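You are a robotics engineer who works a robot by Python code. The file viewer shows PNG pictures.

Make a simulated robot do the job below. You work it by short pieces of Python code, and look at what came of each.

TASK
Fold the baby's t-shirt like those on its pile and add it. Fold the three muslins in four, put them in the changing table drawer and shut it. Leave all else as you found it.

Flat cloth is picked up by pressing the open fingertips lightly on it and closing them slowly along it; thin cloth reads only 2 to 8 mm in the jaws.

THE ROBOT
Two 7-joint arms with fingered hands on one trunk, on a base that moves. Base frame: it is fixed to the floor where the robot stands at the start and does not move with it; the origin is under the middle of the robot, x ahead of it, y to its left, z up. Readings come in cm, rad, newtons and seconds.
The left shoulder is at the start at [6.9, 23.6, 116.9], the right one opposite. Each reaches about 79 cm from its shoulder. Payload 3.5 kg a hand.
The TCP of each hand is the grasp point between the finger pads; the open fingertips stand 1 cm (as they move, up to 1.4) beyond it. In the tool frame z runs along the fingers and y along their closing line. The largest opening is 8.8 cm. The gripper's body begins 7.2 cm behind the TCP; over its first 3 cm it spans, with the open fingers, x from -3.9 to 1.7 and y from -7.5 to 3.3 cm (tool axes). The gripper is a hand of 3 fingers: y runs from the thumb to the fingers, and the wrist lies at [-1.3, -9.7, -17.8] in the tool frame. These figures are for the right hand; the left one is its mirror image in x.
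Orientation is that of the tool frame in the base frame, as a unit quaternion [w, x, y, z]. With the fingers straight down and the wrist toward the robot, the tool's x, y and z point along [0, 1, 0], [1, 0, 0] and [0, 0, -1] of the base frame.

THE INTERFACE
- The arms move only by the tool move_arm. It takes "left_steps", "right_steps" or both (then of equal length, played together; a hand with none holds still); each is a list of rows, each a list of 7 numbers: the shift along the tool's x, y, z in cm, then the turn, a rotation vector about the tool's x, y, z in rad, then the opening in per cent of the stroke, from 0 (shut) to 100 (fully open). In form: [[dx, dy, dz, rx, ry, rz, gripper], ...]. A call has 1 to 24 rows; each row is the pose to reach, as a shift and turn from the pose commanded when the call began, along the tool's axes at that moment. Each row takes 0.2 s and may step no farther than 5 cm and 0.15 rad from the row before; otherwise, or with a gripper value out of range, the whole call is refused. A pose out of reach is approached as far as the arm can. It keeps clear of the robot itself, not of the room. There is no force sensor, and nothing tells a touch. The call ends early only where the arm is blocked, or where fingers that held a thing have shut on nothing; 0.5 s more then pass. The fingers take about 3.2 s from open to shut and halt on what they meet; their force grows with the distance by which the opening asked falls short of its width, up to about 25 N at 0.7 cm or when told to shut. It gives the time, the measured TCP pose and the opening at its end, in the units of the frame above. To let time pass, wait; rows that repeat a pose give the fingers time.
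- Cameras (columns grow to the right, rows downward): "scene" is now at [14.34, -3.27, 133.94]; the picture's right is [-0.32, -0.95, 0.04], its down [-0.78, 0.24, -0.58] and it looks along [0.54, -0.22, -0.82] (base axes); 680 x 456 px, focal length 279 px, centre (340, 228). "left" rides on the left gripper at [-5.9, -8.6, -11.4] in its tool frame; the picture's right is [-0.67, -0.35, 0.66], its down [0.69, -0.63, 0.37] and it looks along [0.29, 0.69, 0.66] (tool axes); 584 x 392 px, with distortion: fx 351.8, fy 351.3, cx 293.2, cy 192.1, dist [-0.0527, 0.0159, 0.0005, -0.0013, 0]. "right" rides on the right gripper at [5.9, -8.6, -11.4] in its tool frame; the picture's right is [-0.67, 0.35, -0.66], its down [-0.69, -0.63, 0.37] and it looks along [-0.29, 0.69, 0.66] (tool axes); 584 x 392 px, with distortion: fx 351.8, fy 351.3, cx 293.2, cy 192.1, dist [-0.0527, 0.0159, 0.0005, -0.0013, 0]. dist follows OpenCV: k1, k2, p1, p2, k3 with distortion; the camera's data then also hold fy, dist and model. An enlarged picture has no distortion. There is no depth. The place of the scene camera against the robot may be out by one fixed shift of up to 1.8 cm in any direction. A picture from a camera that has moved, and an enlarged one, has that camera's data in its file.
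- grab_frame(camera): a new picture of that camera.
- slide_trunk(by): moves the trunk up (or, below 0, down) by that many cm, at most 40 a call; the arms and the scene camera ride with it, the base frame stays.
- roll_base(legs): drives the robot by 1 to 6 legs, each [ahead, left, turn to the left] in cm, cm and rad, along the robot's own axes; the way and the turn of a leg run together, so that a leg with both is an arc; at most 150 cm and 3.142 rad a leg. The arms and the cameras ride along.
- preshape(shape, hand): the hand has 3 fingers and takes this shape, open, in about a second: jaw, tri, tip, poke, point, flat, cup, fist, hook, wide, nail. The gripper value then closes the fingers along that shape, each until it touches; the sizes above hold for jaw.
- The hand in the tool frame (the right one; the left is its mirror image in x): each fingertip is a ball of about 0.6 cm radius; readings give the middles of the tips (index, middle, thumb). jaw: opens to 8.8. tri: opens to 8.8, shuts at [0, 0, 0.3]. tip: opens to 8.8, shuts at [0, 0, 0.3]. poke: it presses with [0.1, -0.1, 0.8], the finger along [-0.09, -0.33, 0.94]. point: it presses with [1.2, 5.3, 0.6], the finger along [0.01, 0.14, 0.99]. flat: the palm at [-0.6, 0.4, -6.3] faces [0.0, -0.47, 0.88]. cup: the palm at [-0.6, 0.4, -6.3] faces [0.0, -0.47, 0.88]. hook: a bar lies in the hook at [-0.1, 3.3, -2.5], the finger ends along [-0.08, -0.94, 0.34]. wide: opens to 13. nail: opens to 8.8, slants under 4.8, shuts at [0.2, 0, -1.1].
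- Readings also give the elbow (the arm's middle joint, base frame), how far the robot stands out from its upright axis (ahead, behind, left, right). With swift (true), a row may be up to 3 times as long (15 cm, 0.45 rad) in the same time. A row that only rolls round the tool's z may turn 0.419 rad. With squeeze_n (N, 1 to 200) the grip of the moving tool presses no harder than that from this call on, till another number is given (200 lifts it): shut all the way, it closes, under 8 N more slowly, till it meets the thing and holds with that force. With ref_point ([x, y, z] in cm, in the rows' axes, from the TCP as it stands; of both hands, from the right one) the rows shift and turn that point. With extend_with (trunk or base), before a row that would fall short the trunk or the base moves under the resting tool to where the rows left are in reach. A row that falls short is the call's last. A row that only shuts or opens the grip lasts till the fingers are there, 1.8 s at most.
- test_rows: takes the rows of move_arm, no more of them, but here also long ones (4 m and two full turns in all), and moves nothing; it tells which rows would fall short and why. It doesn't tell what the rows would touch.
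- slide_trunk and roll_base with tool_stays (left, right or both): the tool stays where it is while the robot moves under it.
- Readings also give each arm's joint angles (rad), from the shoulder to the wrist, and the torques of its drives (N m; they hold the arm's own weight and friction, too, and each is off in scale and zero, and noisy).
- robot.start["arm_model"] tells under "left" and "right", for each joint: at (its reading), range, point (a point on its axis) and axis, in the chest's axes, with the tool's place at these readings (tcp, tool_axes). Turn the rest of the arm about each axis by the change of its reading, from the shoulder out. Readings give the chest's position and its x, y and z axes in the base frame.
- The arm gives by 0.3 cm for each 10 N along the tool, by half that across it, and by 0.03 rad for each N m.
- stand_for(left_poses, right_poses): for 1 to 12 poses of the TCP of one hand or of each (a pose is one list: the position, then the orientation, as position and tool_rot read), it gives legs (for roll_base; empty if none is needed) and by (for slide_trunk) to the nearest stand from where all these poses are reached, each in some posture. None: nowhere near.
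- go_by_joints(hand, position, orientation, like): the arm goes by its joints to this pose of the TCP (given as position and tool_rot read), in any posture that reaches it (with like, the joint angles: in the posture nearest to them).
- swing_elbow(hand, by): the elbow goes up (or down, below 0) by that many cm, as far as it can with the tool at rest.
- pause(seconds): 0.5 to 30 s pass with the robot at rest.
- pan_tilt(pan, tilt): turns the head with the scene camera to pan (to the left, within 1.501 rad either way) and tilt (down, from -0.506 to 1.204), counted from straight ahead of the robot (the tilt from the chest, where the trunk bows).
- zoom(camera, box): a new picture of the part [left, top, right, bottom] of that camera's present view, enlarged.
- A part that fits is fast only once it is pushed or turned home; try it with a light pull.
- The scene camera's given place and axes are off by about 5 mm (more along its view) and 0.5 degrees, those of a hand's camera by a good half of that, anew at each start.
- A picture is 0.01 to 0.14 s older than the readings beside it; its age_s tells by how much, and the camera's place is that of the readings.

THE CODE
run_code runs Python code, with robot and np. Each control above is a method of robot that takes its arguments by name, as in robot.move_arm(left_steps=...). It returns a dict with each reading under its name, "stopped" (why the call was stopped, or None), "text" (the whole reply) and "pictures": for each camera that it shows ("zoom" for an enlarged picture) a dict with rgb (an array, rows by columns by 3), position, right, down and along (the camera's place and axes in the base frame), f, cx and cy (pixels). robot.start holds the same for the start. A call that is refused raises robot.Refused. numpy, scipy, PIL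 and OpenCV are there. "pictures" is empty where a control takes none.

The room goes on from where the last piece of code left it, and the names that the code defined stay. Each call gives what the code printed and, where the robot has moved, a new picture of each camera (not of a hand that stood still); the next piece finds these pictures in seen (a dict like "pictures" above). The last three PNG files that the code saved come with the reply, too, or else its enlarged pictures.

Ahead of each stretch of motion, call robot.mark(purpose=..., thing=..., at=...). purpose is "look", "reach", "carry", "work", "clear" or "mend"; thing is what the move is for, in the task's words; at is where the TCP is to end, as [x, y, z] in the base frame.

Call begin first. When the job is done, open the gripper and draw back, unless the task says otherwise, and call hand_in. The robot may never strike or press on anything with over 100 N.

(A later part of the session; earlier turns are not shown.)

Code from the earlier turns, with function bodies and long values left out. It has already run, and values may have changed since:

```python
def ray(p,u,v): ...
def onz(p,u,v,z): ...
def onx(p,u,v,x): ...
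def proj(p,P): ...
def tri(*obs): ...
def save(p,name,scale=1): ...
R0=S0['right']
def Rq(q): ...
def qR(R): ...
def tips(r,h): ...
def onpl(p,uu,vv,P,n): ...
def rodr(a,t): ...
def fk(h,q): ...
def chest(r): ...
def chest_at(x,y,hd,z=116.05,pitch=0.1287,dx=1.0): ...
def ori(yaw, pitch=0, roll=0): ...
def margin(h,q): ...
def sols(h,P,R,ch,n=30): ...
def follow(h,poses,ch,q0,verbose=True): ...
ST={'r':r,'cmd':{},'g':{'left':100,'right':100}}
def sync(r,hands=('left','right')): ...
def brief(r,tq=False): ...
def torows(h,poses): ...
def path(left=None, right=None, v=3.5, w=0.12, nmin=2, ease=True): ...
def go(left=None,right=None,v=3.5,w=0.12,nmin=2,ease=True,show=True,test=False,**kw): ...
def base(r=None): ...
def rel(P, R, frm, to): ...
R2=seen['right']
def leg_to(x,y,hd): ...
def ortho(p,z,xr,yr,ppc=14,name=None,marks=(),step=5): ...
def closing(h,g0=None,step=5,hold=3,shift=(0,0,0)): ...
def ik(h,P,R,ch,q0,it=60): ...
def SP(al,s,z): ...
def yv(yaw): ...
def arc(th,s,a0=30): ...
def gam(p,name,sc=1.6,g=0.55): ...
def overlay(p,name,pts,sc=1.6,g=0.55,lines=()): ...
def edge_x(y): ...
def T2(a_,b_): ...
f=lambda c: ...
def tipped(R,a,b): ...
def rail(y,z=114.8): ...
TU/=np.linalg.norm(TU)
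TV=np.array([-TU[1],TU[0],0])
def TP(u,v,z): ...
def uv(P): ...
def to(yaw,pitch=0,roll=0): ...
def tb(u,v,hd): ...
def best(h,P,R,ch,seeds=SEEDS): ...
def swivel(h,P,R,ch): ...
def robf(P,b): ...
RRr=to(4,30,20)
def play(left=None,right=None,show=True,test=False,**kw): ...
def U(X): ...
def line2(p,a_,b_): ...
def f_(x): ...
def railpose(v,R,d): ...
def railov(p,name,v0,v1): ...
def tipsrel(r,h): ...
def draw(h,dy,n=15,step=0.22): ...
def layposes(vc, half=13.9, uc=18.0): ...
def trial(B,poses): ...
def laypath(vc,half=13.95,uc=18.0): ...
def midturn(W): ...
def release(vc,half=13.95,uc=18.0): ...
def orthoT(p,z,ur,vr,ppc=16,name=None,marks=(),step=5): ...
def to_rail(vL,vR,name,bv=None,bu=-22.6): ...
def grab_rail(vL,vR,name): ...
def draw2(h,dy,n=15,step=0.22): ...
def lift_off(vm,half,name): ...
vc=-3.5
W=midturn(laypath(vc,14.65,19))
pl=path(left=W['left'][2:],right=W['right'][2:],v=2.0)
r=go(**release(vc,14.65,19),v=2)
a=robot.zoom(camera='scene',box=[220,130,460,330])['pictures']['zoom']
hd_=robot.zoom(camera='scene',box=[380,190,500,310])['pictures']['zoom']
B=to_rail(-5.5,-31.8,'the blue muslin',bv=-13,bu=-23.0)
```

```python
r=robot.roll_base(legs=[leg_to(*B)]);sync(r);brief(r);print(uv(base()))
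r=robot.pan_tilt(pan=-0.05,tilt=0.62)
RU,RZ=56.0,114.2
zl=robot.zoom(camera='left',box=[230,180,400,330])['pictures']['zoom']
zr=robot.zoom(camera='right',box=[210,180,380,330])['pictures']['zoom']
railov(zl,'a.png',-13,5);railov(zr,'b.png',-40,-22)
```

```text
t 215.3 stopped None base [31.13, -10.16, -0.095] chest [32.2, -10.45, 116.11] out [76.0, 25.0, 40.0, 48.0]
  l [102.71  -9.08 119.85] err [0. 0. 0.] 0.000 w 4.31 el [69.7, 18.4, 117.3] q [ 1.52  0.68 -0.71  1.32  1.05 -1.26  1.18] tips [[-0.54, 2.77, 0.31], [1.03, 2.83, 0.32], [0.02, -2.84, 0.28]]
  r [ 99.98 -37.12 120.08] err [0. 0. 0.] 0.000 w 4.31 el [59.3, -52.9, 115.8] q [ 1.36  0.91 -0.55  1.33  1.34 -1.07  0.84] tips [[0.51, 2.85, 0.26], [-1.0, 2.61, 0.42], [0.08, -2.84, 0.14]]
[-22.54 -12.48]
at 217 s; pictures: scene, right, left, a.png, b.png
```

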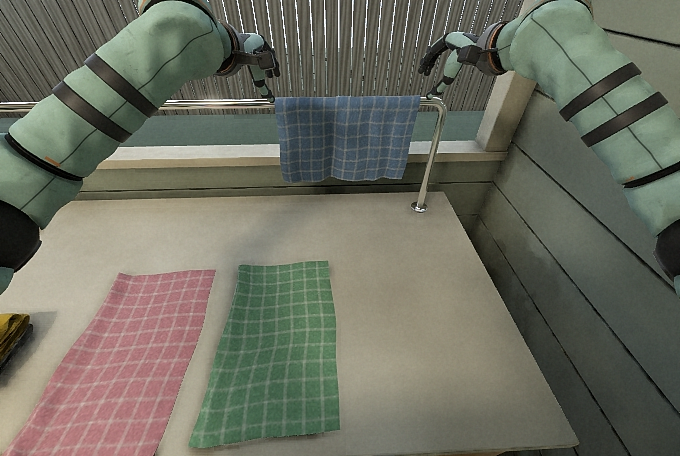

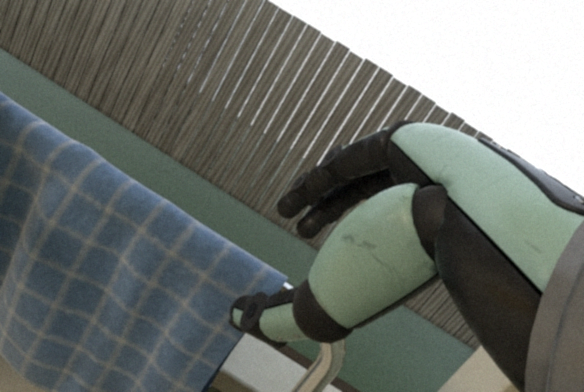

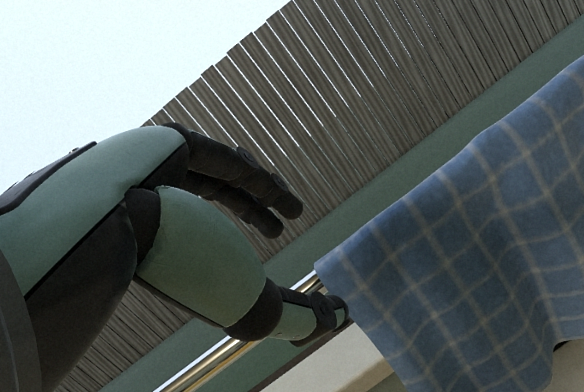

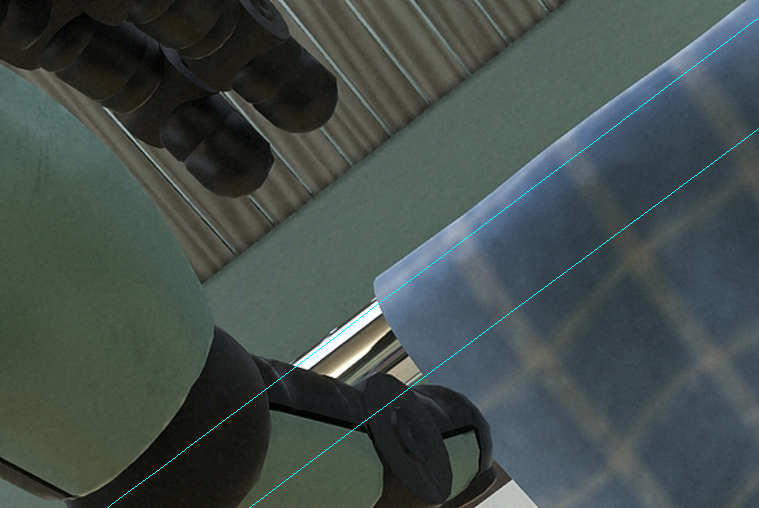

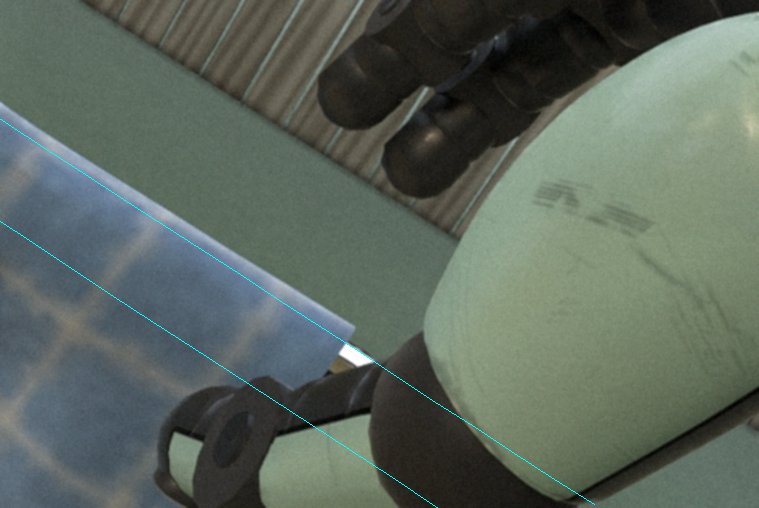

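```python
eL=uv(onpl(zl,374/1.3,282/1.3,TP(RU+0.4,0,0),TU))[1];eR=uv(onpl(zr,355/1.3,327/1.3,TP(RU+0.4,0,0),TU))[1];print(eL,eR)
vL,vR=eL-2.3,eR+2.3
r=grab_rail(vL,vR,'the blue muslin')
def gap(r,h):
    t=np.array(r[h+'_fingertips']);f=(t[0,1]+t[1,1])/2;return f-t[2,1],(f+t[2,1])/2
gl,gr=gap(r,'left'),gap(r,'right');print(gl,gr)
assert 2.5<gl[0]<3.4 and 2.5<gr[0]<3.4
robot.mark(purpose='work',thing='the blue muslin',at=[float(x) for x in railpose(vR,RRr,2.6)])
r=play(left=draw2('left',gl[1]),right=draw2('right',gr[1]),show=False);brief(r)
zs=robot.zoom(camera='scene',box=[220,60,480,200])['pictures']['zoom']
```

```text
-2.832137995048911 -33.99996515579332
t 220.4 stopped None base [31.13, -10.16, -0.095] chest [32.17, -10.4, 116.12] out [82.0, 25.0, 34.0, 41.0]
  l [110.09 -10.74 114.17] err [-0.01  0.02  0.14] 0.004 w 0.95 el [70.3, 11.9, 116.8] q [ 1.58  0.47 -0.75  0.81  0.96 -0.89  0.87] tips [[-0.53, 1.5, 0.41], [0.95, 1.27, 0.51], [0.0, -1.48, 0.31]]
  r [107.44 -37.02 114.2 ] err [-0.01  0.06  0.16] 0.006 w 1.39 el [63.0, -46.7, 115.0] q [ 1.44  0.68 -0.56  0.85  1.34 -0.84  0.44] tips [[0.49, 1.65, 0.42], [-0.89, 1.72, 0.45], [-0.02, -1.33, 0.24]]
[array([1.49, 0.47, 1.56]), array([ 1.59, -0.  ,  1.59]), array([-1.05, -1.03,  1.47])] [array([1.57, 0.63, 1.69]), array([1.98, 0.24, 1.99]), array([-0.96, -0.87,  1.29])]
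(np.float64(2.865), np.float64(-0.04749999999999999)) (np.float64(3.015), np.float64(0.1775))
t 224.0 stopped None base [31.13, -10.16, -0.095] chest [32.18, -10.43, 116.12] out [81.0, 25.0, 35.0, 42.0]
  l [108.55  -9.94 116.84] err [-0.01  0.07  0.04] 0.004 w 0.8 el [70.3, 13.8, 117.4] q [ 1.57  0.54 -0.72  0.94  0.99 -1.    0.94] tips [[-0.5, 0.82, 0.21], [1.01, 0.8, 0.3], [-0.1, -0.48, 0.05]]
  r [106.07 -37.81 116.9 ] err [0.02 0.04 0.09] 0.005 w 0.86 el [62.4, -48.1, 115.8] q [ 1.44  0.73 -0.55  0.93  1.36 -0.92  0.51] tips [[0.48, 0.82, 0.23], [-1.05, 1.01, 0.32], [0.09, -0.48, 0.12]]
at 225 s; pictures: scene, right, left, 261_zoom.png
```

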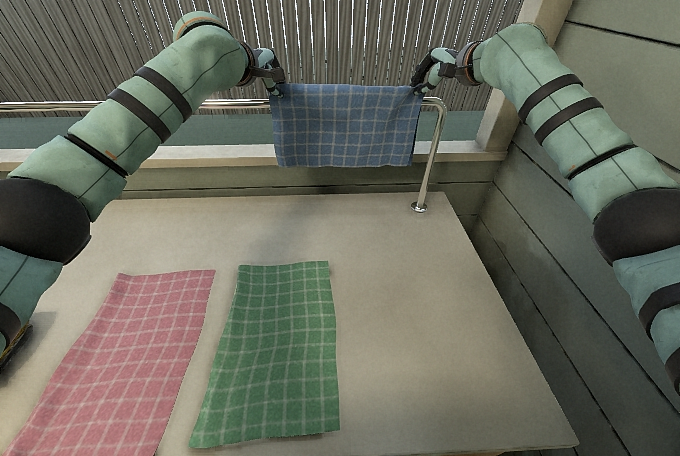

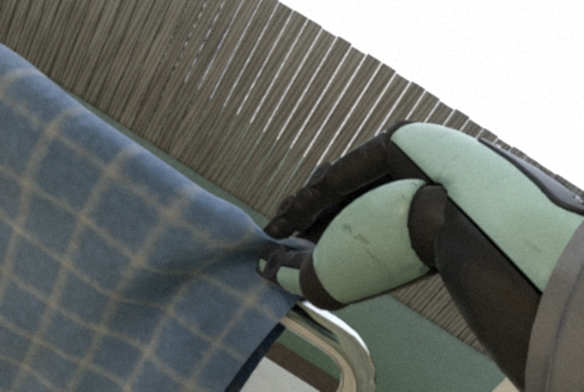

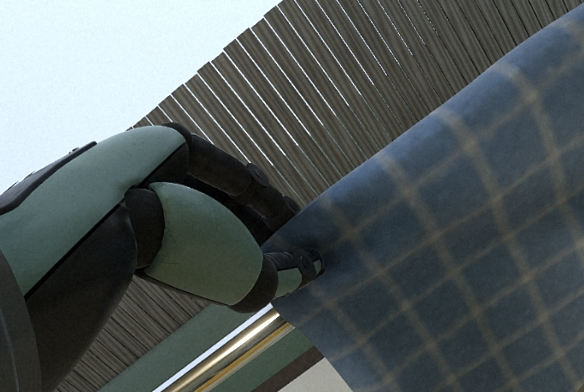

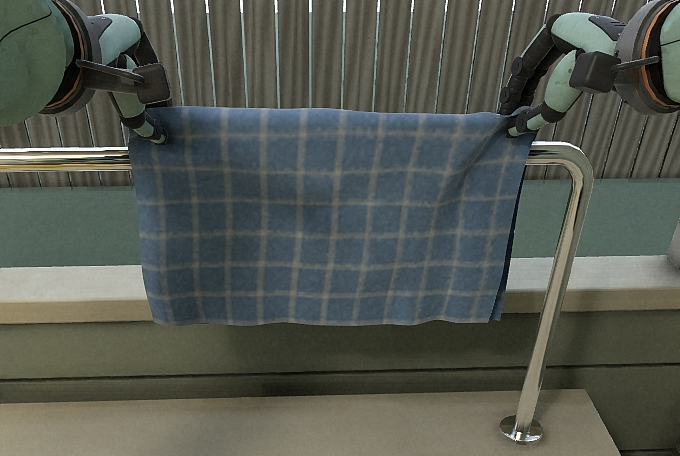

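```python
vm=(vL+vR)/2;half=14.05
robot.mark(purpose='carry',thing='the blue muslin',at=[float(x) for x in TP(38,-8-half,124)])
W=[(52.5,vm,122),(50,vm,129),(46.5,vm+1,135),(42,-13,133),(38,-8,124)]
r=play(**path(left=[(TP(a_,b_+half,z),) for a_,b_,z in W],right=[(TP(a_,b_-half,z),) for a_,b_,z in W],v=2.2),squeeze_n=12)
print(U(r['right_elbow']))
zs=robot.zoom(camera='scene',box=[120,20,470,260])['pictures']['zoom']
```

```text
t 230.6 stopped None base [31.13, -10.16, -0.095] chest [32.09, -10.34, 116.12] out [64.0, 25.0, 51.0, 47.0]
  l [ 93.17   2.26 124.05] err [-0.04  0.04  0.05] 0.004 w 0.51 el [64.7, 30.0, 117.6] q [ 1.35  1.07 -0.49  1.81  1.35 -1.49  1.29] tips [[-0.51, 0.68, 0.24], [0.89, 0.68, 0.26], [-0.1, -0.48, 0.05]]
  r [ 90.36 -25.73 124.04] err [-0.04  0.01  0.04] 0.005 w 0.59 el [59.4, -52.9, 118.7] q [ 1.47  0.95 -0.65  1.8   1.27 -1.41  1.47] tips [[0.49, 0.75, 0.21], [-0.94, 0.95, 0.31], [0.06, -0.35, 0.1]]
[  9.87 -52.17 118.7 ]
at 231 s; pictures: scene, right, left, 265_zoom.png
```

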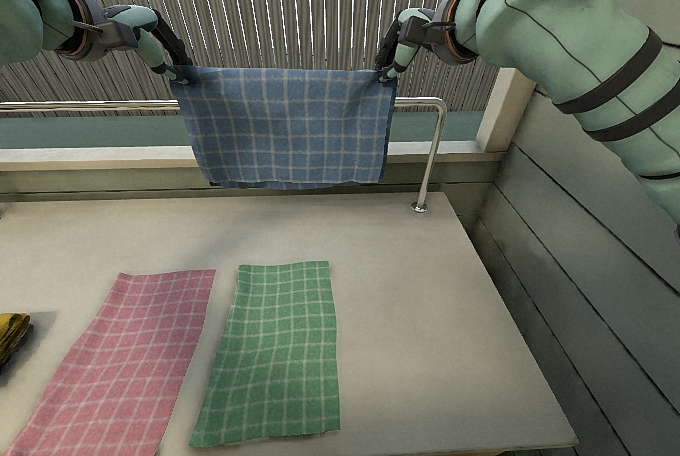

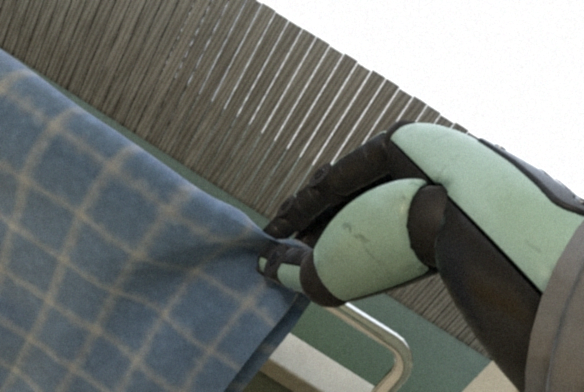

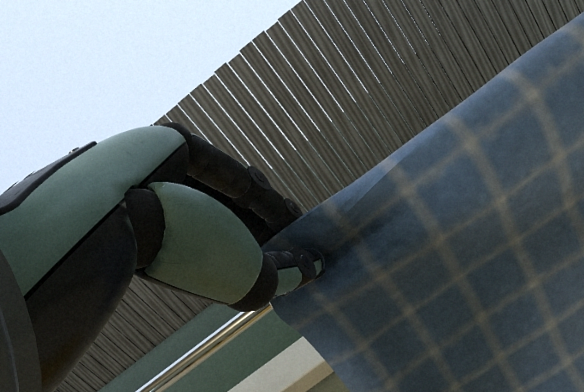

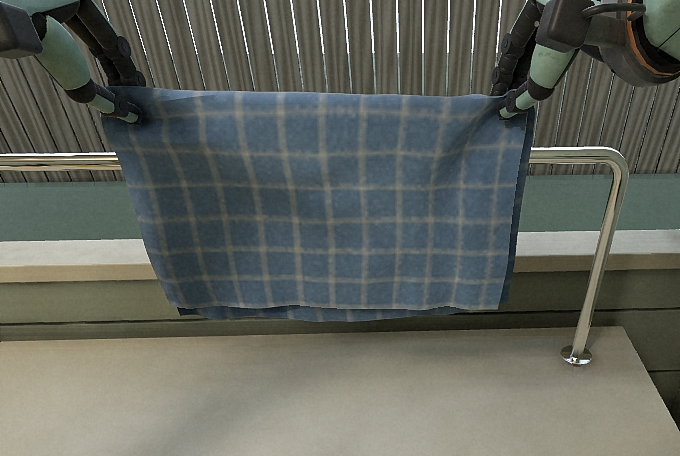

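```python
vc=-28.5
robot.mark(purpose='carry',thing='the blue muslin',at=[float(x) for x in TP(4.5,vc+8,85.9)])
r=robot.roll_base(legs=[leg_to(*tb(-26.3,vc+32.3,-57))]);sync(r);print(uv(base()),r['stopped'])
assert not r['stopped']
r=robot.pan_tilt(pan=0.3,tilt=0.8)
W=midturn(laypath(vc,14.15,18.6))
pl=path(left=W['left'][:2],right=W['right'][:2],v=2.6,w=0.08);r=play(**pl,show=False)
pl=path(left=W['left'][2:],right=W['right'][2:],v=2.0);r=play(**pl)
a=robot.zoom(camera='scene',box=[170,110,490,330])['pictures']['zoom'];save(a,'a.png',1.4)
```

```text
[-26.23   3.39] None
t 243.8 stopped None base [29.04, 6.0, -1.09] chest [29.56, 5.5, 116.13] out [56.0, 26.0, 56.0, 31.0]
  l [ 85.25 -23.63  85.92] err [-0.09  0.04  0.02] 0.007 w 0.51 el [78.7, 16.4, 100.8] q [ 0.34  1.03 -0.17  1.54  1.91 -1.   -0.39] tips [[-0.51, 0.68, 0.24], [0.89, 0.68, 0.26], [-0.21, -0.47, 0.05]]
  r [ 57.21 -20.83  85.89] err [ 0.03  0.01 -0.01] 0.005 w 0.59 el [25.8, -22.1, 92.9] q [ 0.83 -0.08 -1.29  1.73  0.65 -2.57  2.91] tips [[0.49, 0.75, 0.21], [-0.94, 0.95, 0.31], [-0.01, -0.4, 0.1]]
at 244 s; pictures: scene, right, left, a.png
```

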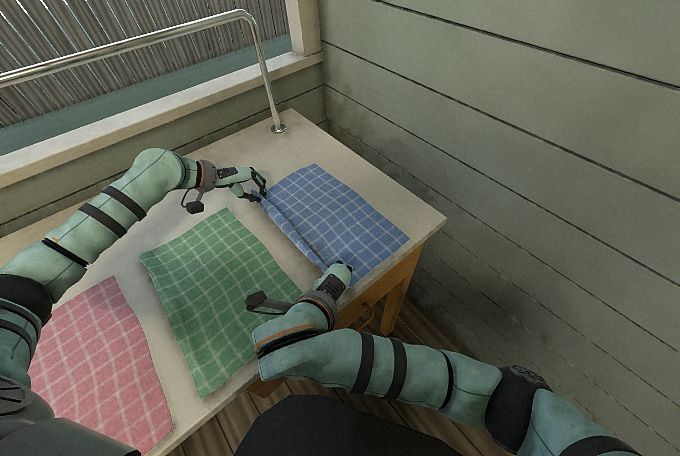

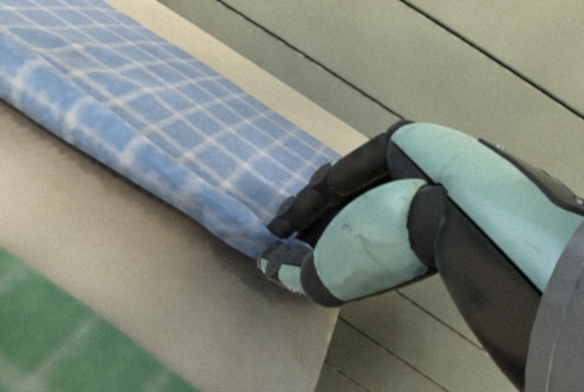

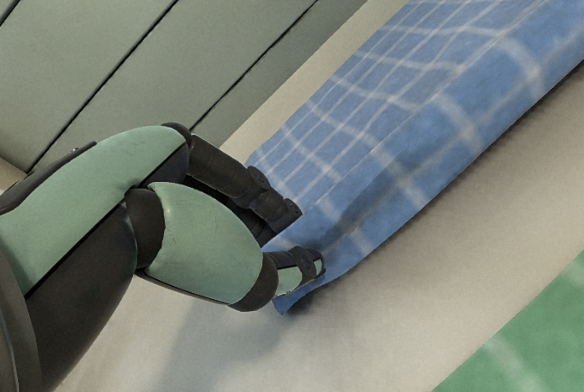

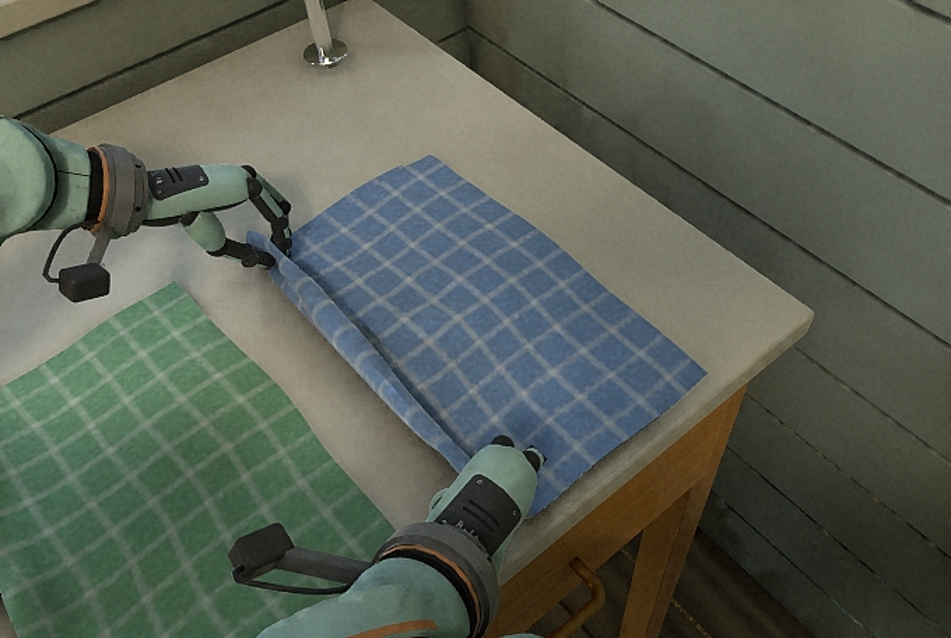

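```python
robot.mark(purpose='clear',thing='the blue muslin',at=[float(x) for x in TP(1.5,vc+9,93)])
W=release(vc,14.15,18.6)
for h in W: W[h][1]=(W[h][1][0]+0.6*TV,)+W[h][1][1:]
r=go(**W,v=2)
a=robot.zoom(camera='scene',box=[220,130,460,330])['pictures']['zoom'];BL=a
orthoT(a,84.4,(-4,42),(-46,-8),name='b.png')
b=robot.zoom(camera='left',box=[290,110,470,350])['pictures']['zoom'];save(b,'a.png',1.5)
```

```text
t 247.2 stopped None base [29.04, 6.0, -1.09] chest [29.55, 5.52, 116.16] out [55.0, 26.0, 60.0, 30.0]
  l [ 86.79 -19.77  93.  ] err [0.06 0.02 0.  ] 0.003 w 3.9 el [80.0, 22.1, 107.1] q [ 0.16  1.28 -0.05  1.81  1.73 -0.85  0.07] tips [[-0.47, 2.57, 0.44], [0.82, 2.6, 0.28], [0.02, -2.7, 0.23]]
  r [ 54.29 -19.47  92.96] err [-0.    0.08 -0.04] 0.003 w 3.76 el [22.8, -27.2, 94.4] q [ 0.89  0.1  -1.22  2.15  0.78 -2.48  2.58] tips [[0.45, 2.46, 0.36], [-0.89, 2.56, 0.26], [-0.11, -2.63, 0.3]]
at 247 s; pictures: scene, right, left, b.png, a.png
```

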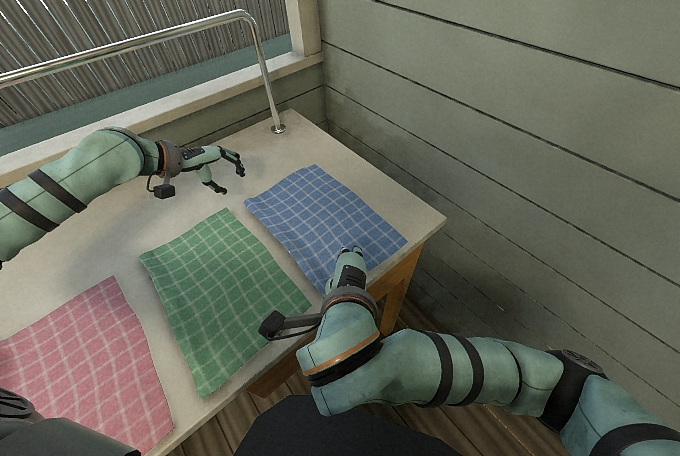

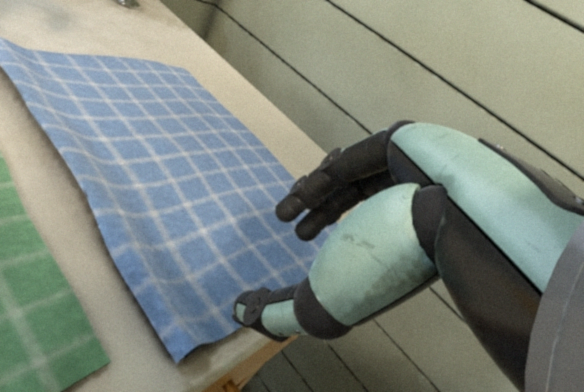

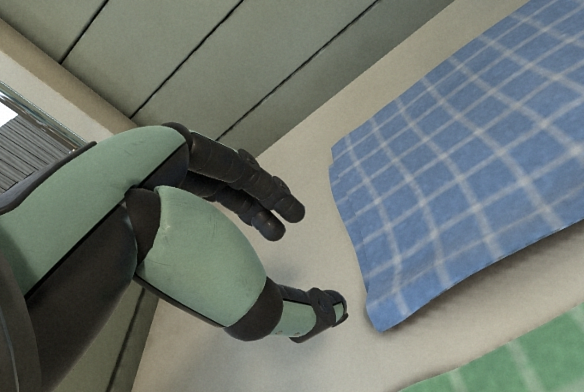

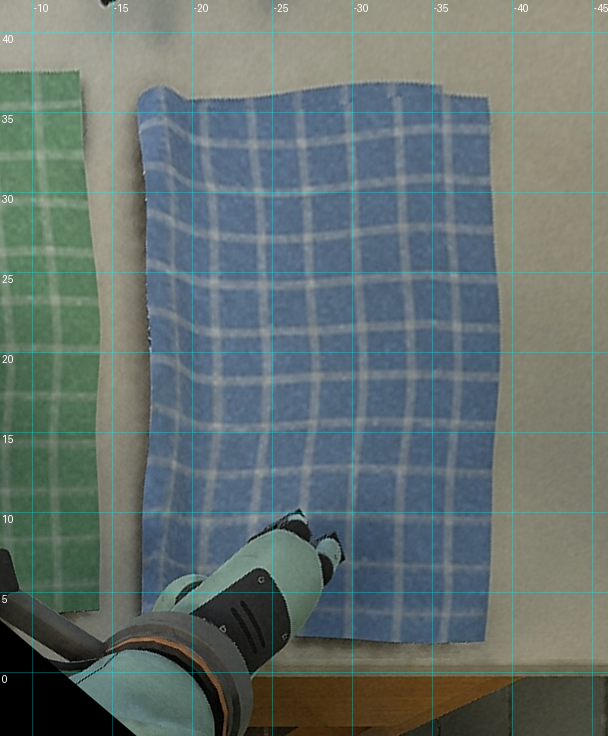

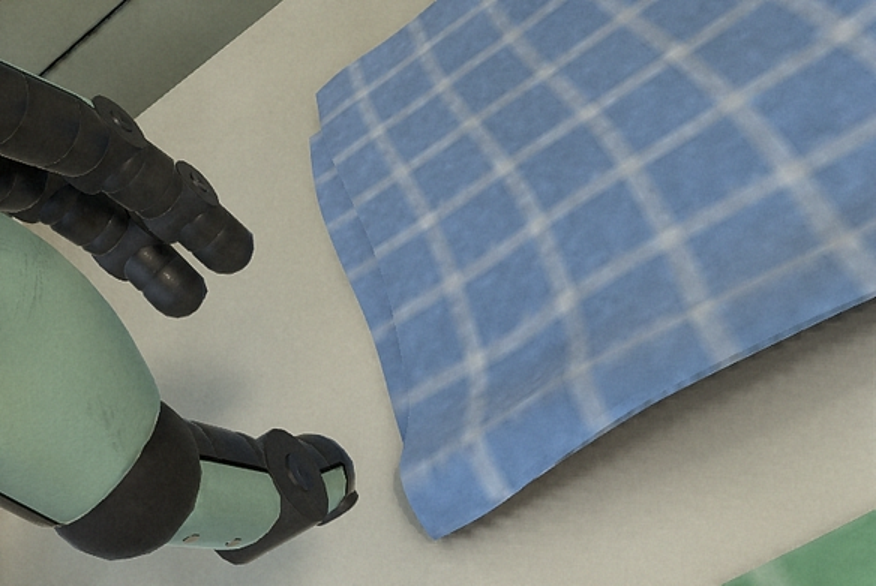

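```python
print(uv(base()))
BD=tb(-47,13,0)
RH=to(8,33,0)   # right hand on the handle
HB=TP(-2.5,-20,73.1)
# test the pull from that stand, without moving
def hpose(d,back=0): return HB-d*TU+RH.as_matrix()[:,2]*(0.6-back)
Pr,Rr=rel(TP(-9,-17,91),to(8,25,0),BD,base());Pl,Rl=rel(TP(10,33,97),to(-14,0,-8),BD,base())
print(trial(BD,{'right':[(TP(-9,-17,91),to(8,25,0)),(hpose(0,5),RH),(hpose(0),RH),(hpose(13),RH),(hpose(26),RH)]}))
print(U(Pr),U(Pl))
ch=chest_at(*BD)
res=follow('right',[(TP(-9,-17,91),to(8,25,0)),(hpose(0,5),RH),(hpose(0),RH),(hpose(13),RH),(hpose(26),RH)],ch,[0.4,0.9,-0.4,2.1,1.2,-1.1,0.6])
```

```text
[-26.23   3.39]
right hand would fall short: row 1, 2 (row 1: joint 4 at its end (1 is at the shoulder); short by 25.8 cm and 0.244 rad; another posture of the arm reaches the last pose; with extend_with the robot looks for a place from which the rows are in reach)
right fingertips at the last pose, as now bent (base frame): [[10.3, -27.4, 73.6], [9.2, -28.3, 73.7], [7.3, -24.3, 70.9]]
[-30.45 -44.84  91.  ] [ 21.77 -33.28  97.  ]
r [ 44.15 -16.01  91.  ] q [-0.29  0.99  0.01  2.49  0.53 -0.96  0.99] e 0.32 m 0.02 el [  3. -31. 100.] w [ 28. -18. 103.]
r [ 47.92 -19.74  76.79] q [-0.24  0.7  -0.15  1.94  0.06 -0.27  0.71] e 0.00 m 0.58 el [  2. -25.  93.] w [ 30. -22.  86.]
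r [ 50.64 -19.64  72.6 ] q [-0.13  0.62 -0.2   1.73  0.   -0.17  0.66] e 0.00 m 0.78 el [  6. -23.  91.] w [ 33. -22.  82.]
r [ 37.7  -18.34  72.6 ] q [-0.53  0.56 -0.11  1.95 -0.12  0.01  0.57] e 0.00 m 0.56 el [ -6. -20.  95.] w [ 20. -20.  82.]
r [ 24.77 -17.04  72.6 ] q [-0.9   0.46 -0.05  2.   -0.25  0.36  0.4 ] e 0.00 m 0.26 el [-14. -15. 101.] w [  7. -19.  82.]
at 247 s; pictures: scene
```

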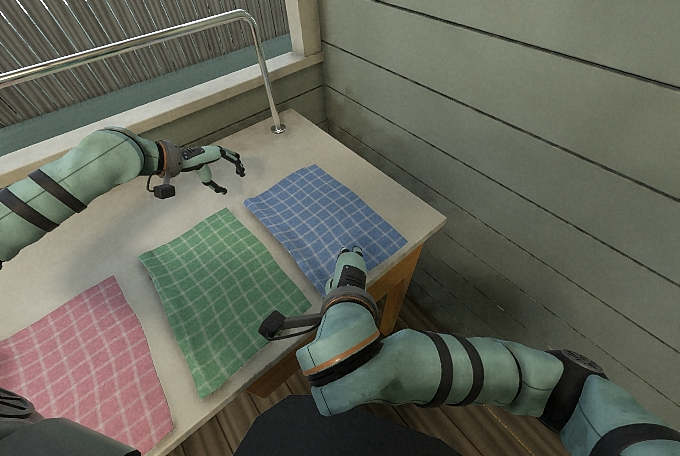

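```python
RH=to(25,30,0)
ch=chest_at(*BD)
seq=[(TP(-7,-23,86),to(25,25,0)),(hpose(0,5),RH),(hpose(0),RH),(hpose(13),RH),(hpose(26),RH)]
res=follow('right',seq,ch,[0.2,0.8,-0.3,2.0,1.2,-0.8,0.0])
sync(ST['r'])
via=rel(TP(0,-3,92),to(10,20,8),BD,base());Pr,Rr=rel(*seq[0],BD,base());Pl,Rl=rel(TP(10,33,97),to(-14,0,-8),BD,base())
print(U(via[0]),U(Pr))
PL=ST['cmd']['left'][0]
pl=path(right=[(via[0],via[1],35),(Pr,Rr,27)],left=[((PL+Pl)/2+[0,0,1],None,48),(Pl,Rl,50)],v=4)
play(**pl,test=True)
print(trial(BD,{'right':[(TP(0,-3,92),to(10,20,8))]+seq}))
```

```text
r [ 45.54 -22.18  86.  ] q [-0.33  1.07  0.08  2.09  1.39 -0.46 -0.18] e 0.00 m 0.42 el [  2. -33. 103.] w [ 31. -29.  98.]
r [ 48.24 -20.38  76.91] q [-0.16  0.91 -0.19  1.81  1.71 -0.24 -0.84] e 0.00 m 0.70 el [  5. -30.  97.] w [ 32. -27.  87.]
r [ 50.6  -19.55  72.58] q [-0.06  0.73 -0.19  1.63  1.82 -0.34 -1.06] e 0.01 m 0.89 el [  8. -26.  93.] w [ 35. -26.  83.]
r [ 37.66 -18.25  72.58] q [-0.48  0.6   0.    1.88  1.99 -0.45 -1.33] e 0.00 m 0.63 el [ -4. -22.  95.] w [ 22. -25.  83.]
r [ 24.73 -16.95  72.58] q [-0.82  0.37  0.17  1.96  2.27 -0.76 -1.65] e 0.00 m 0.33 el [-13. -13.  99.] w [  9. -24.  83.]
[-13.81 -44.68  92.  ] [-34.37 -49.8   86.  ]
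every row is in reach
left fingertips at the last pose, as now bent (base frame): [[73.1, -37.8, 96.7], [74.5, -37.6, 96.6], [72.4, -32.6, 96.8]]
right fingertips at the last pose, as now bent (base frame): [[17.8, -47.1, 86.7], [17.0, -48.2, 86.9], [13.7, -44.7, 84.7]]
every row is in reach
right fingertips at the last pose, as now bent (base frame): [[10.8, -26.8, 73.5], [10.0, -27.9, 73.6], [6.9, -24.5, 71.0]]
at 247 s; pictures: scene
```

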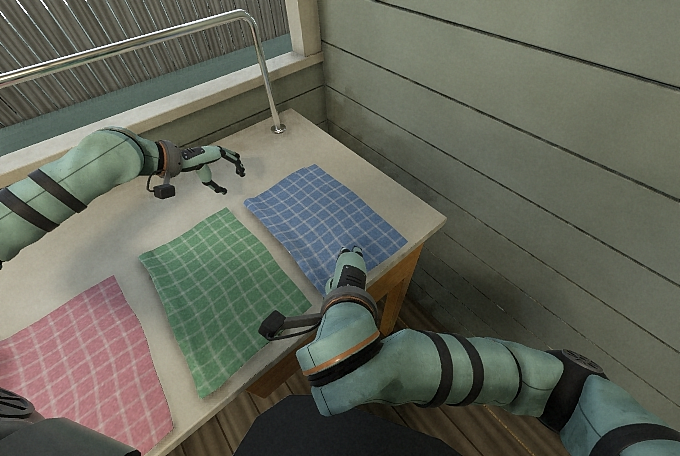

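```python
robot.mark(purpose='reach',thing='the changing table drawer',at=[float(x) for x in hpose(0,5)])
r=play(**pl,show=False)
r=robot.roll_base(legs=[leg_to(*BD)]);sync(r);brief(r);print(uv(base()))
r=robot.pan_tilt(pan=-0.3,tilt=0.8)
```

```text
t 254.1 stopped None base [9.28, 18.13, -0.108] chest [10.37, 17.78, 116.13] out [63.0, 26.0, 52.0, 61.0]
  l [68.37 31.98 96.86] err [0. 0. 0.] 0.000 w 4.26 el [40.8, 58.9, 107.6] q [ 0.97  0.97 -0.61  1.75  1.46 -1.46  1.03] tips [[-0.48, 2.86, 0.38], [0.88, 2.79, 0.3], [0.0, -2.79, 0.19]]
  r [ 45.72 -21.91  85.96] err [0. 0. 0.] 0.000 w 2.38 el [11.7, -36.5, 118.4] q [ 0.12  1.73 -0.79  2.12 -1.14 -0.38  2.69] tips [[0.51, 1.83, 0.4], [-0.86, 1.84, 0.33], [0.12, -1.92, 0.19]]
[-47.1   13.49]
at 256 s; pictures: scene, right, left
```

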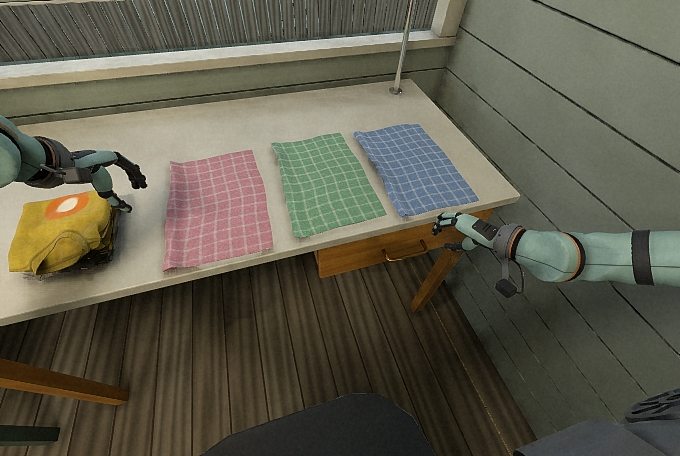

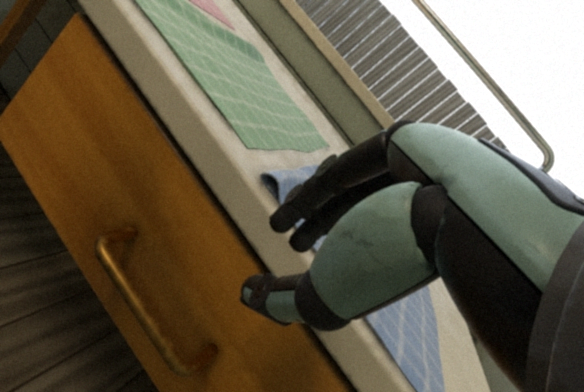

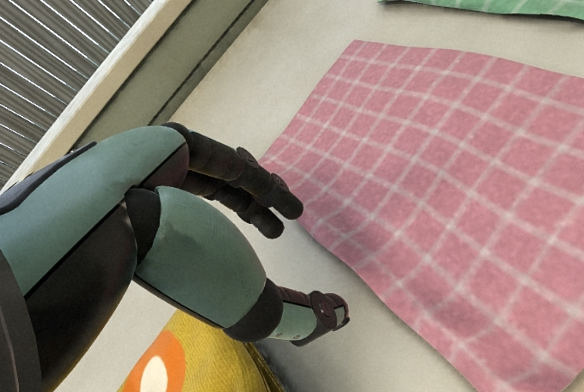

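```python
Rh=seen['right'];CT=seen['scene']
zr=robot.zoom(camera='right',box=[50,190,350,392])['pictures']['zoom']
overlay(zr,'a.png',[TP(0.93,-25.4,73.05),TP(0.93,-14.6,73.05)],sc=1.4,g=0.8,lines=[(TP(-2.5,-25.2,73.1),TP(-2.5,-14.7,73.1)),(TP(0,-30,84),TP(0,0,84))])
print([(U(X),e) for X,e in [tri((Rh,101,247),(hd_,338/1.3,433/1.3),(R0,97,5)),tri((Rh,180,369),(hd_,472/1.3,318/1.3),(R0,196,116))]])
print(robot.test_rows(right_steps=torows('right',[(P,R,27) for P,R in seq[1:]]))['text'])
```

```text
[(array([ -2.35, -14.78,  73.03]), [0.06, 0.05, 0.08]), (array([ -2.35, -25.03,  73.01]), [0.19, 0.12, 0.26])]
every row is in reach
right fingertips at the last pose, as now bent (base frame): [[26.1, -15.9, 73.2], [26.5, -17.2, 73.2], [23.2, -17.5, 71.5]]
at 256 s; pictures: scene, a.png
```

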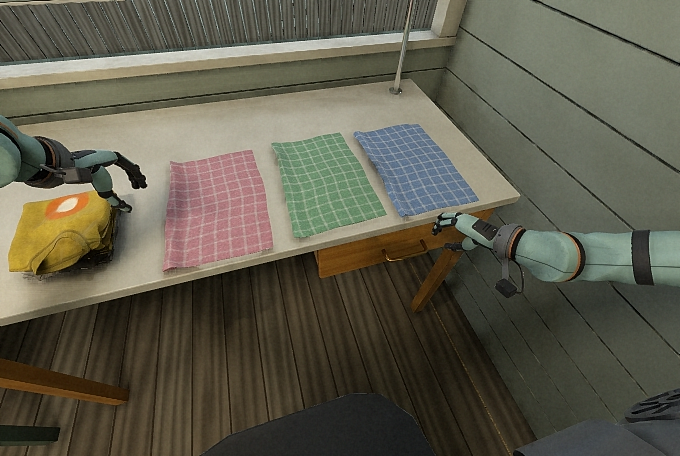

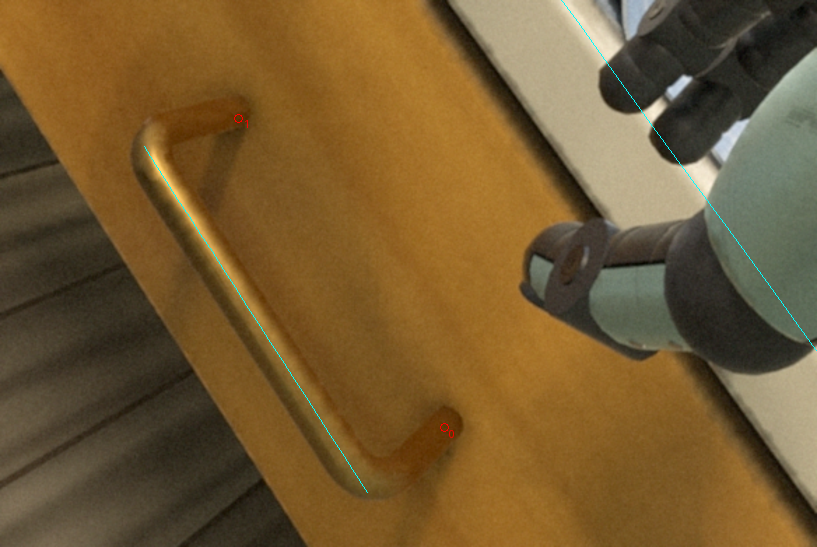

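```python
HB=TP(-2.55,-20,73.1)
def hpose(d,back=0): return HB-d*TU+RH.as_matrix()[:,2]*(0.5-back)
robot.mark(purpose='reach',thing='the changing table drawer',at=[float(x) for x in hpose(0)])
ST['g']['right']=27
pl=path(right=[(hpose(0,5),RH,31),(hpose(0),RH,31)],v=2.2)
pl['right']+=[(hpose(0),RH,0)]
r=play(**pl,squeeze_n=200,show=False);brief(r,True);print([U(x) for x in tips(r,'right')])
```

```text
t 259.6 stopped None base [9.28, 18.13, -0.108] chest [10.41, 17.72, 116.12] out [63.0, 26.0, 52.0, 58.0]
  l [68.28 31.94 96.94] err [-0.09 -0.04  0.08] 0.003 w 4.26 el [40.8, 59.0, 107.6] q [ 0.97  0.98 -0.61  1.76  1.46 -1.46  1.04] tips [[-0.48, 2.86, 0.38], [0.88, 2.79, 0.3], [0.0, -2.79, 0.19]]
    tq [13.15, 6.1, 5.46, 1.84, -0.17, 0.0, 0.22]
  r [ 50.45 -19.61  72.4 ] err [-0.05 -0.05 -0.27] 0.007 w 0.1 el [14.5, -33.7, 102.8] q [ 0.26  1.19 -0.94  1.65 -1.64 -0.36  2.9 ] tips [[0.46, 0.64, 0.32], [-0.78, -0.27, -0.01], [0.18, -0.39, 0.09]]
    tq [7.66, 10.27, 6.67, 3.52, -0.21, -1.51, 0.23]
[array([ -1.91, -19.23,  72.44]), array([ -2.26, -20.75,  72.27]), array([ -2.71, -19.91,  72.13])]
at 260 s; pictures: scene, right
```

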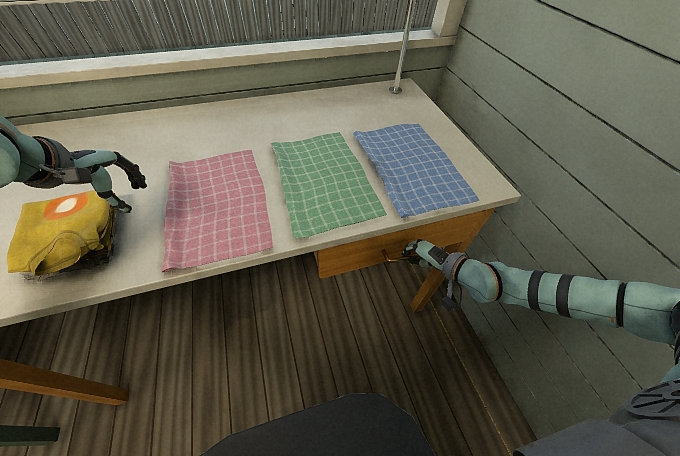

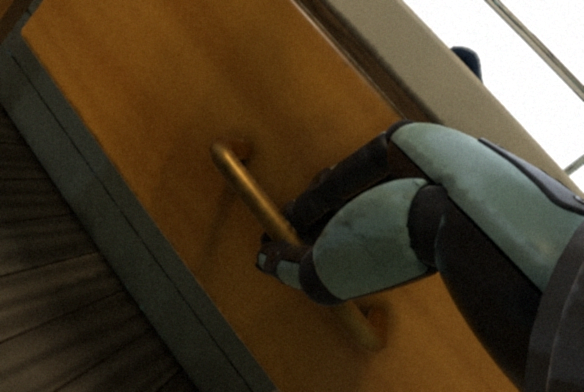

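```python
robot.mark(purpose='work',thing='the changing table drawer',at=[float(x) for x in hpose(26)])
r=go(right=[(hpose(20)+[0,0,-0.15],RH,0)],v=1.6,show=False);brief(r,True);print([U(x) for x in tips(r,'right')])
a=robot.zoom(camera='scene',box=[300,180,560,380])['pictures']['zoom'];save(a,'a.png',1.4)
```

```text
t 262.8 stopped None base [9.28, 18.13, -0.108] chest [10.33, 17.68, 116.11] out [63.0, 26.0, 52.0, 60.0]
  l [68.28 31.91 96.92] err [-0.09 -0.07  0.06] 0.002 w 4.26 el [40.8, 59.0, 107.6] q [ 0.97  0.98 -0.61  1.75  1.47 -1.46  1.03] tips [[-0.48, 2.86, 0.38], [0.88, 2.79, 0.3], [0.0, -2.79, 0.19]]
    tq [13.82, 5.27, 5.37, 1.63, -0.22, 0.09, 0.18]
  r [ 30.73 -17.72  72.33] err [ 0.13 -0.16 -0.19] 0.008 w 0.0 el [4.5, -34.8, 107.9] q [-0.25  1.37 -0.94  1.96 -1.6  -0.81  2.86] tips [[0.5, 0.51, 0.37], [-0.83, -0.47, -0.02], [0.06, -0.12, 0.07]]
    tq [-1.76, 8.74, 0.77, 5.53, -1.2, -0.79, 0.18]
[array([-21.82, -19.32,  72.27]), array([-22.21, -20.97,  72.11]), array([-22.27, -20.01,  72.21])]
at 263 s; pictures: scene, right, a.png
```

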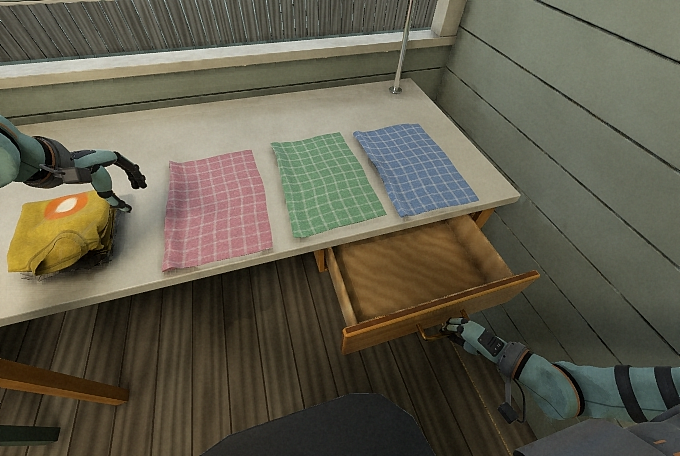

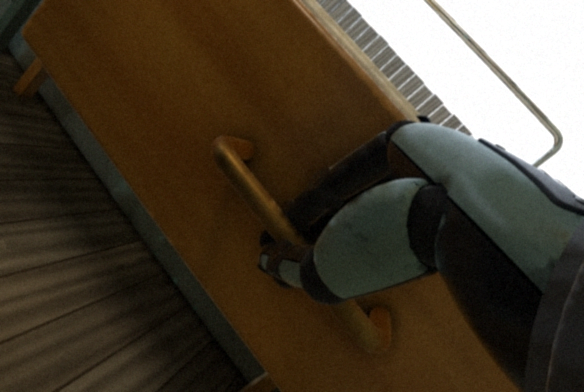

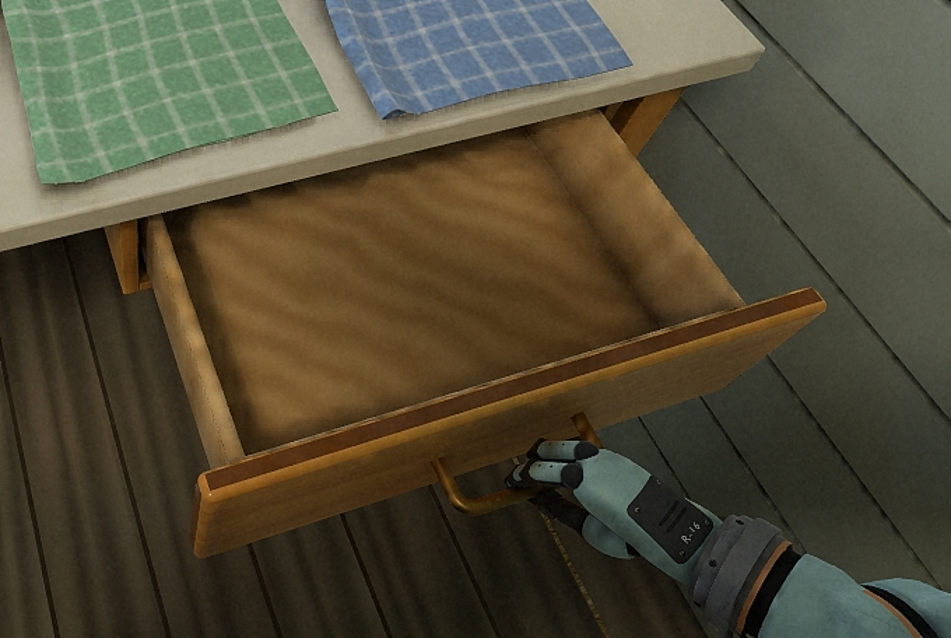

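```python
D1=a
r=go(right=[(hpose(26)+[0,0,-0.2],RH,0)],v=1.2,show=False);brief(r,True);print([U(x) for x in tips(r,'right')])
def onu(p,a_,b_,u_): return U(onpl(p,a_,b_,TP(u_,0,0),TU))
def onv(p,a_,b_,v_): return U(onpl(p,a_,b_,TP(0,v_,0),TV))
k=1.4
print('panel',onu(D1,207/k,490/k,-19),onu(D1,826/k,305/k,-19),onu(D1,197/k,558/k,-19),onu(D1,733/k,383/k,-19))
for z in (77,78,79): print(z,'R wall top',U(onz(D1,602/k,110/k,z)),U(onz(D1,745/k,303/k,z)),'L wall top',U(onz(D1,160/k,216/k,z)),U(onz(D1,244/k,455/k,z)))
for v_ in (-35.5,-36.5,-37.5): print(v_,'floor',onv(D1,530/k,135/k,v_),onv(D1,660/k,328/k,v_))
print('panel back',U(onz(D1,205/k,473/k,80.3)),U(onz(D1,812/k,289/k,80.3)))
a=robot.zoom(camera='scene',box=[300,180,580,400])['pictures']['zoom'];save(a,'a.png',1.4);D2=a
```

```text
t 264.5 stopped None base [9.28, 18.14, -0.108] chest [10.31, 17.69, 116.11] out [63.0, 26.0, 52.0, 60.0]
  l [68.27 31.93 96.92] err [-0.1  -0.05  0.06] 0.002 w 4.26 el [40.8, 59.0, 107.5] q [ 0.97  0.98 -0.61  1.75  1.47 -1.46  1.03] tips [[-0.48, 2.86, 0.38], [0.88, 2.79, 0.3], [0.0, -2.79, 0.19]]
    tq [13.7, 5.35, 5.3, 1.58, -0.21, 0.1, 0.21]
  r [ 24.76 -17.14  72.33] err [ 0.13 -0.18 -0.14] 0.008 w 0.0 el [2.2, -34.5, 109.0] q [-0.38  1.38 -0.97  1.97 -1.66 -0.95  2.9 ] tips [[0.5, 0.51, 0.37], [-0.83, -0.47, -0.02], [0.06, -0.12, 0.07]]
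    tq [-4.0, 8.09, 0.17, 4.74, -1.5, -0.94, 0.23]
[array([-27.82, -19.34,  72.27]), array([-28.21, -20.99,  72.11]), array([-28.26, -20.03,  72.21])]
panel [-19.     3.08  83.28] [-19.   -40.83  81.82] [-19.     2.94  67.25] [-19.   -42.24  67.61]
77 R wall top [  3.11 -39.94  77.  ] [-15.93 -39.76  77.  ] L wall top [ 3.1  -0.64 77.  ] [-15.94  -0.76  77.  ]
78 R wall top [  2.49 -39.07  78.  ] [-16.21 -38.89  78.  ] L wall top [ 2.48 -0.45 78.  ] [-16.23  -0.57  78.  ]
79 R wall top [  1.87 -38.19  79.  ] [-16.5  -38.02  79.  ] L wall top [ 1.86 -0.26 79.  ] [-16.51  -0.37  79.  ]
-35.5 floor [  4.83 -35.5   72.96] [-14.68 -35.5   72.88]
-36.5 floor [  5.64 -36.5   71.62] [-14.29 -36.5   71.54]
-37.5 floor [  6.46 -37.5   70.28] [-13.91 -37.5   70.19]
panel back [-17.24   2.47  80.3 ] [-17.29 -42.24  80.3 ]
at 265 s; pictures: scene, right, a.png
```

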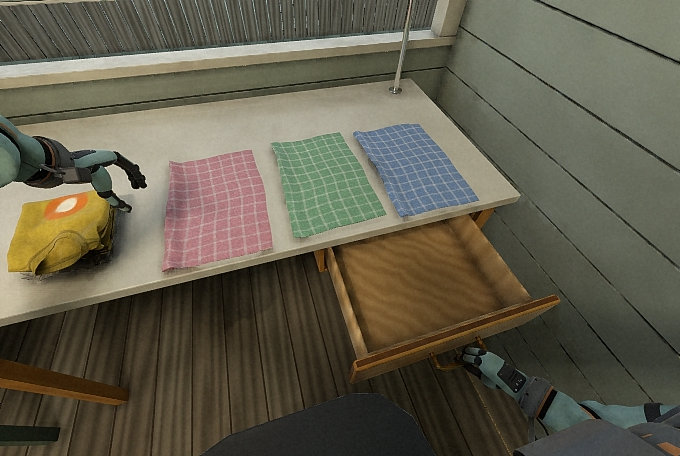

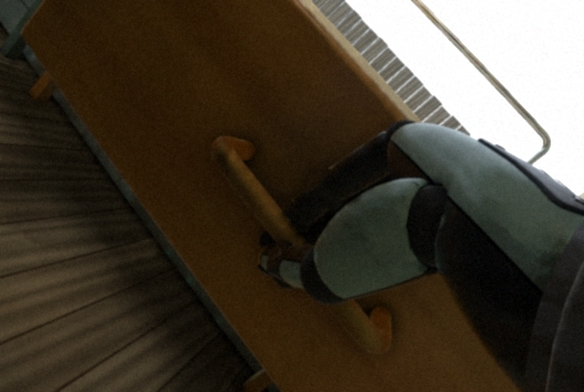

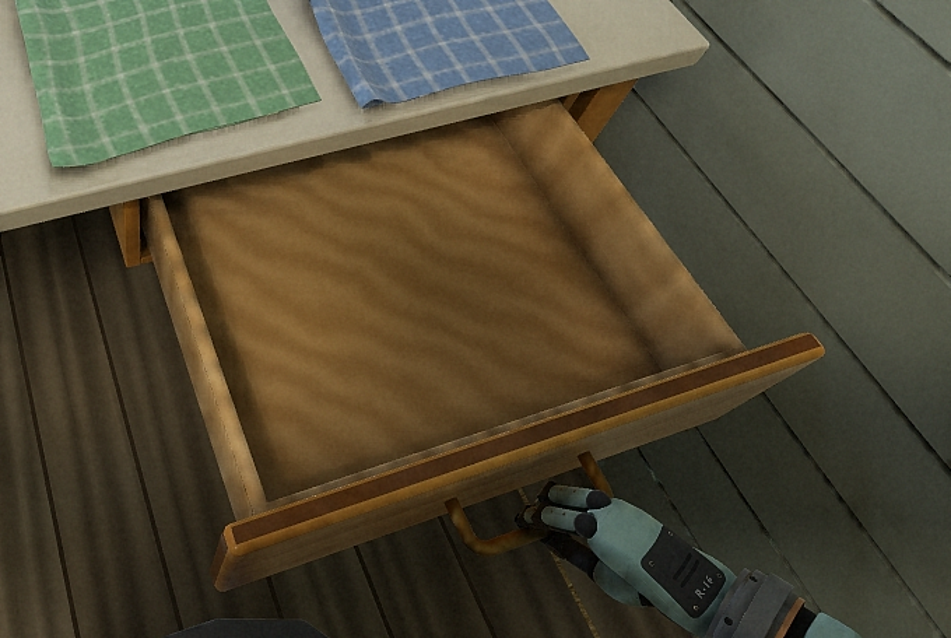

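```python
RLp=to(-7,0,-10);RRp=to(7,0,10)
robot.mark(purpose='clear',thing='the changing table drawer',at=[float(x) for x in hpose(26,6)])
P0=ST['cmd']['right'][0]
pl=dict(right=[(P0,RH,31)])
r=play(**pl,show=False)
pl=path(right=[(hpose(26,4.5),RH,33),(TP(-29.5,-22.5,85),to(25,22,0),40),(TP(-12,-13,92),to(18,12,5),50),(TP(16,14.5,93),RRp,50)],
        left=[(ST['cmd']['left'][0],),(TP(10.5,33,97),),(TP(13,32.5,96),),(TP(16,32,93),RLp,50)],v=3.8)
play(**pl,test=True)
print(trial(base(),{'right':[(P,R) for P,R,g in pl['right'][3::4]]+[(TP(18.5,15.8,84.8),RRp),(TP(17,15.8,104),RRp)]}))
```

```text
right hand would fall short: row 6, 7, 8, 9, 10, 11, 12, 13, 14, 15, 16, 17, 18, 19, 20, 21 (row 6: joint 4, 7 at its end (1 is at the shoulder); short by 0.8 cm and 0.017 rad; another posture of the arm reaches the last pose; with extend_with the robot looks for a place from which the rows are in reach)
left fingertips at the last pose, as now bent (base frame): [[76.4, 29.1, 92.8], [76.7, 30.5, 92.7], [71.1, 30.9, 92.9]]
right fingertips at the last pose, as now bent (base frame): [[74.0, 13.5, 92.9], [74.0, 12.1, 92.7], [70.0, 12.9, 92.9]]
right hand would fall short: row 2, 3, 4, 5, 6, 7 (row 2: joint 4, 7 at its end (1 is at the shoulder); short by 7.2 cm and 0.087 rad; another posture of the arm reaches the last pose; with extend_with the robot looks for a place from which the rows are in reach)
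right fingertips at the last pose, as now bent (base frame): [[75.1, 14.7, 103.9], [75.1, 13.3, 103.7], [71.1, 14.1, 103.9]]
at 266 s; pictures: scene, right
```

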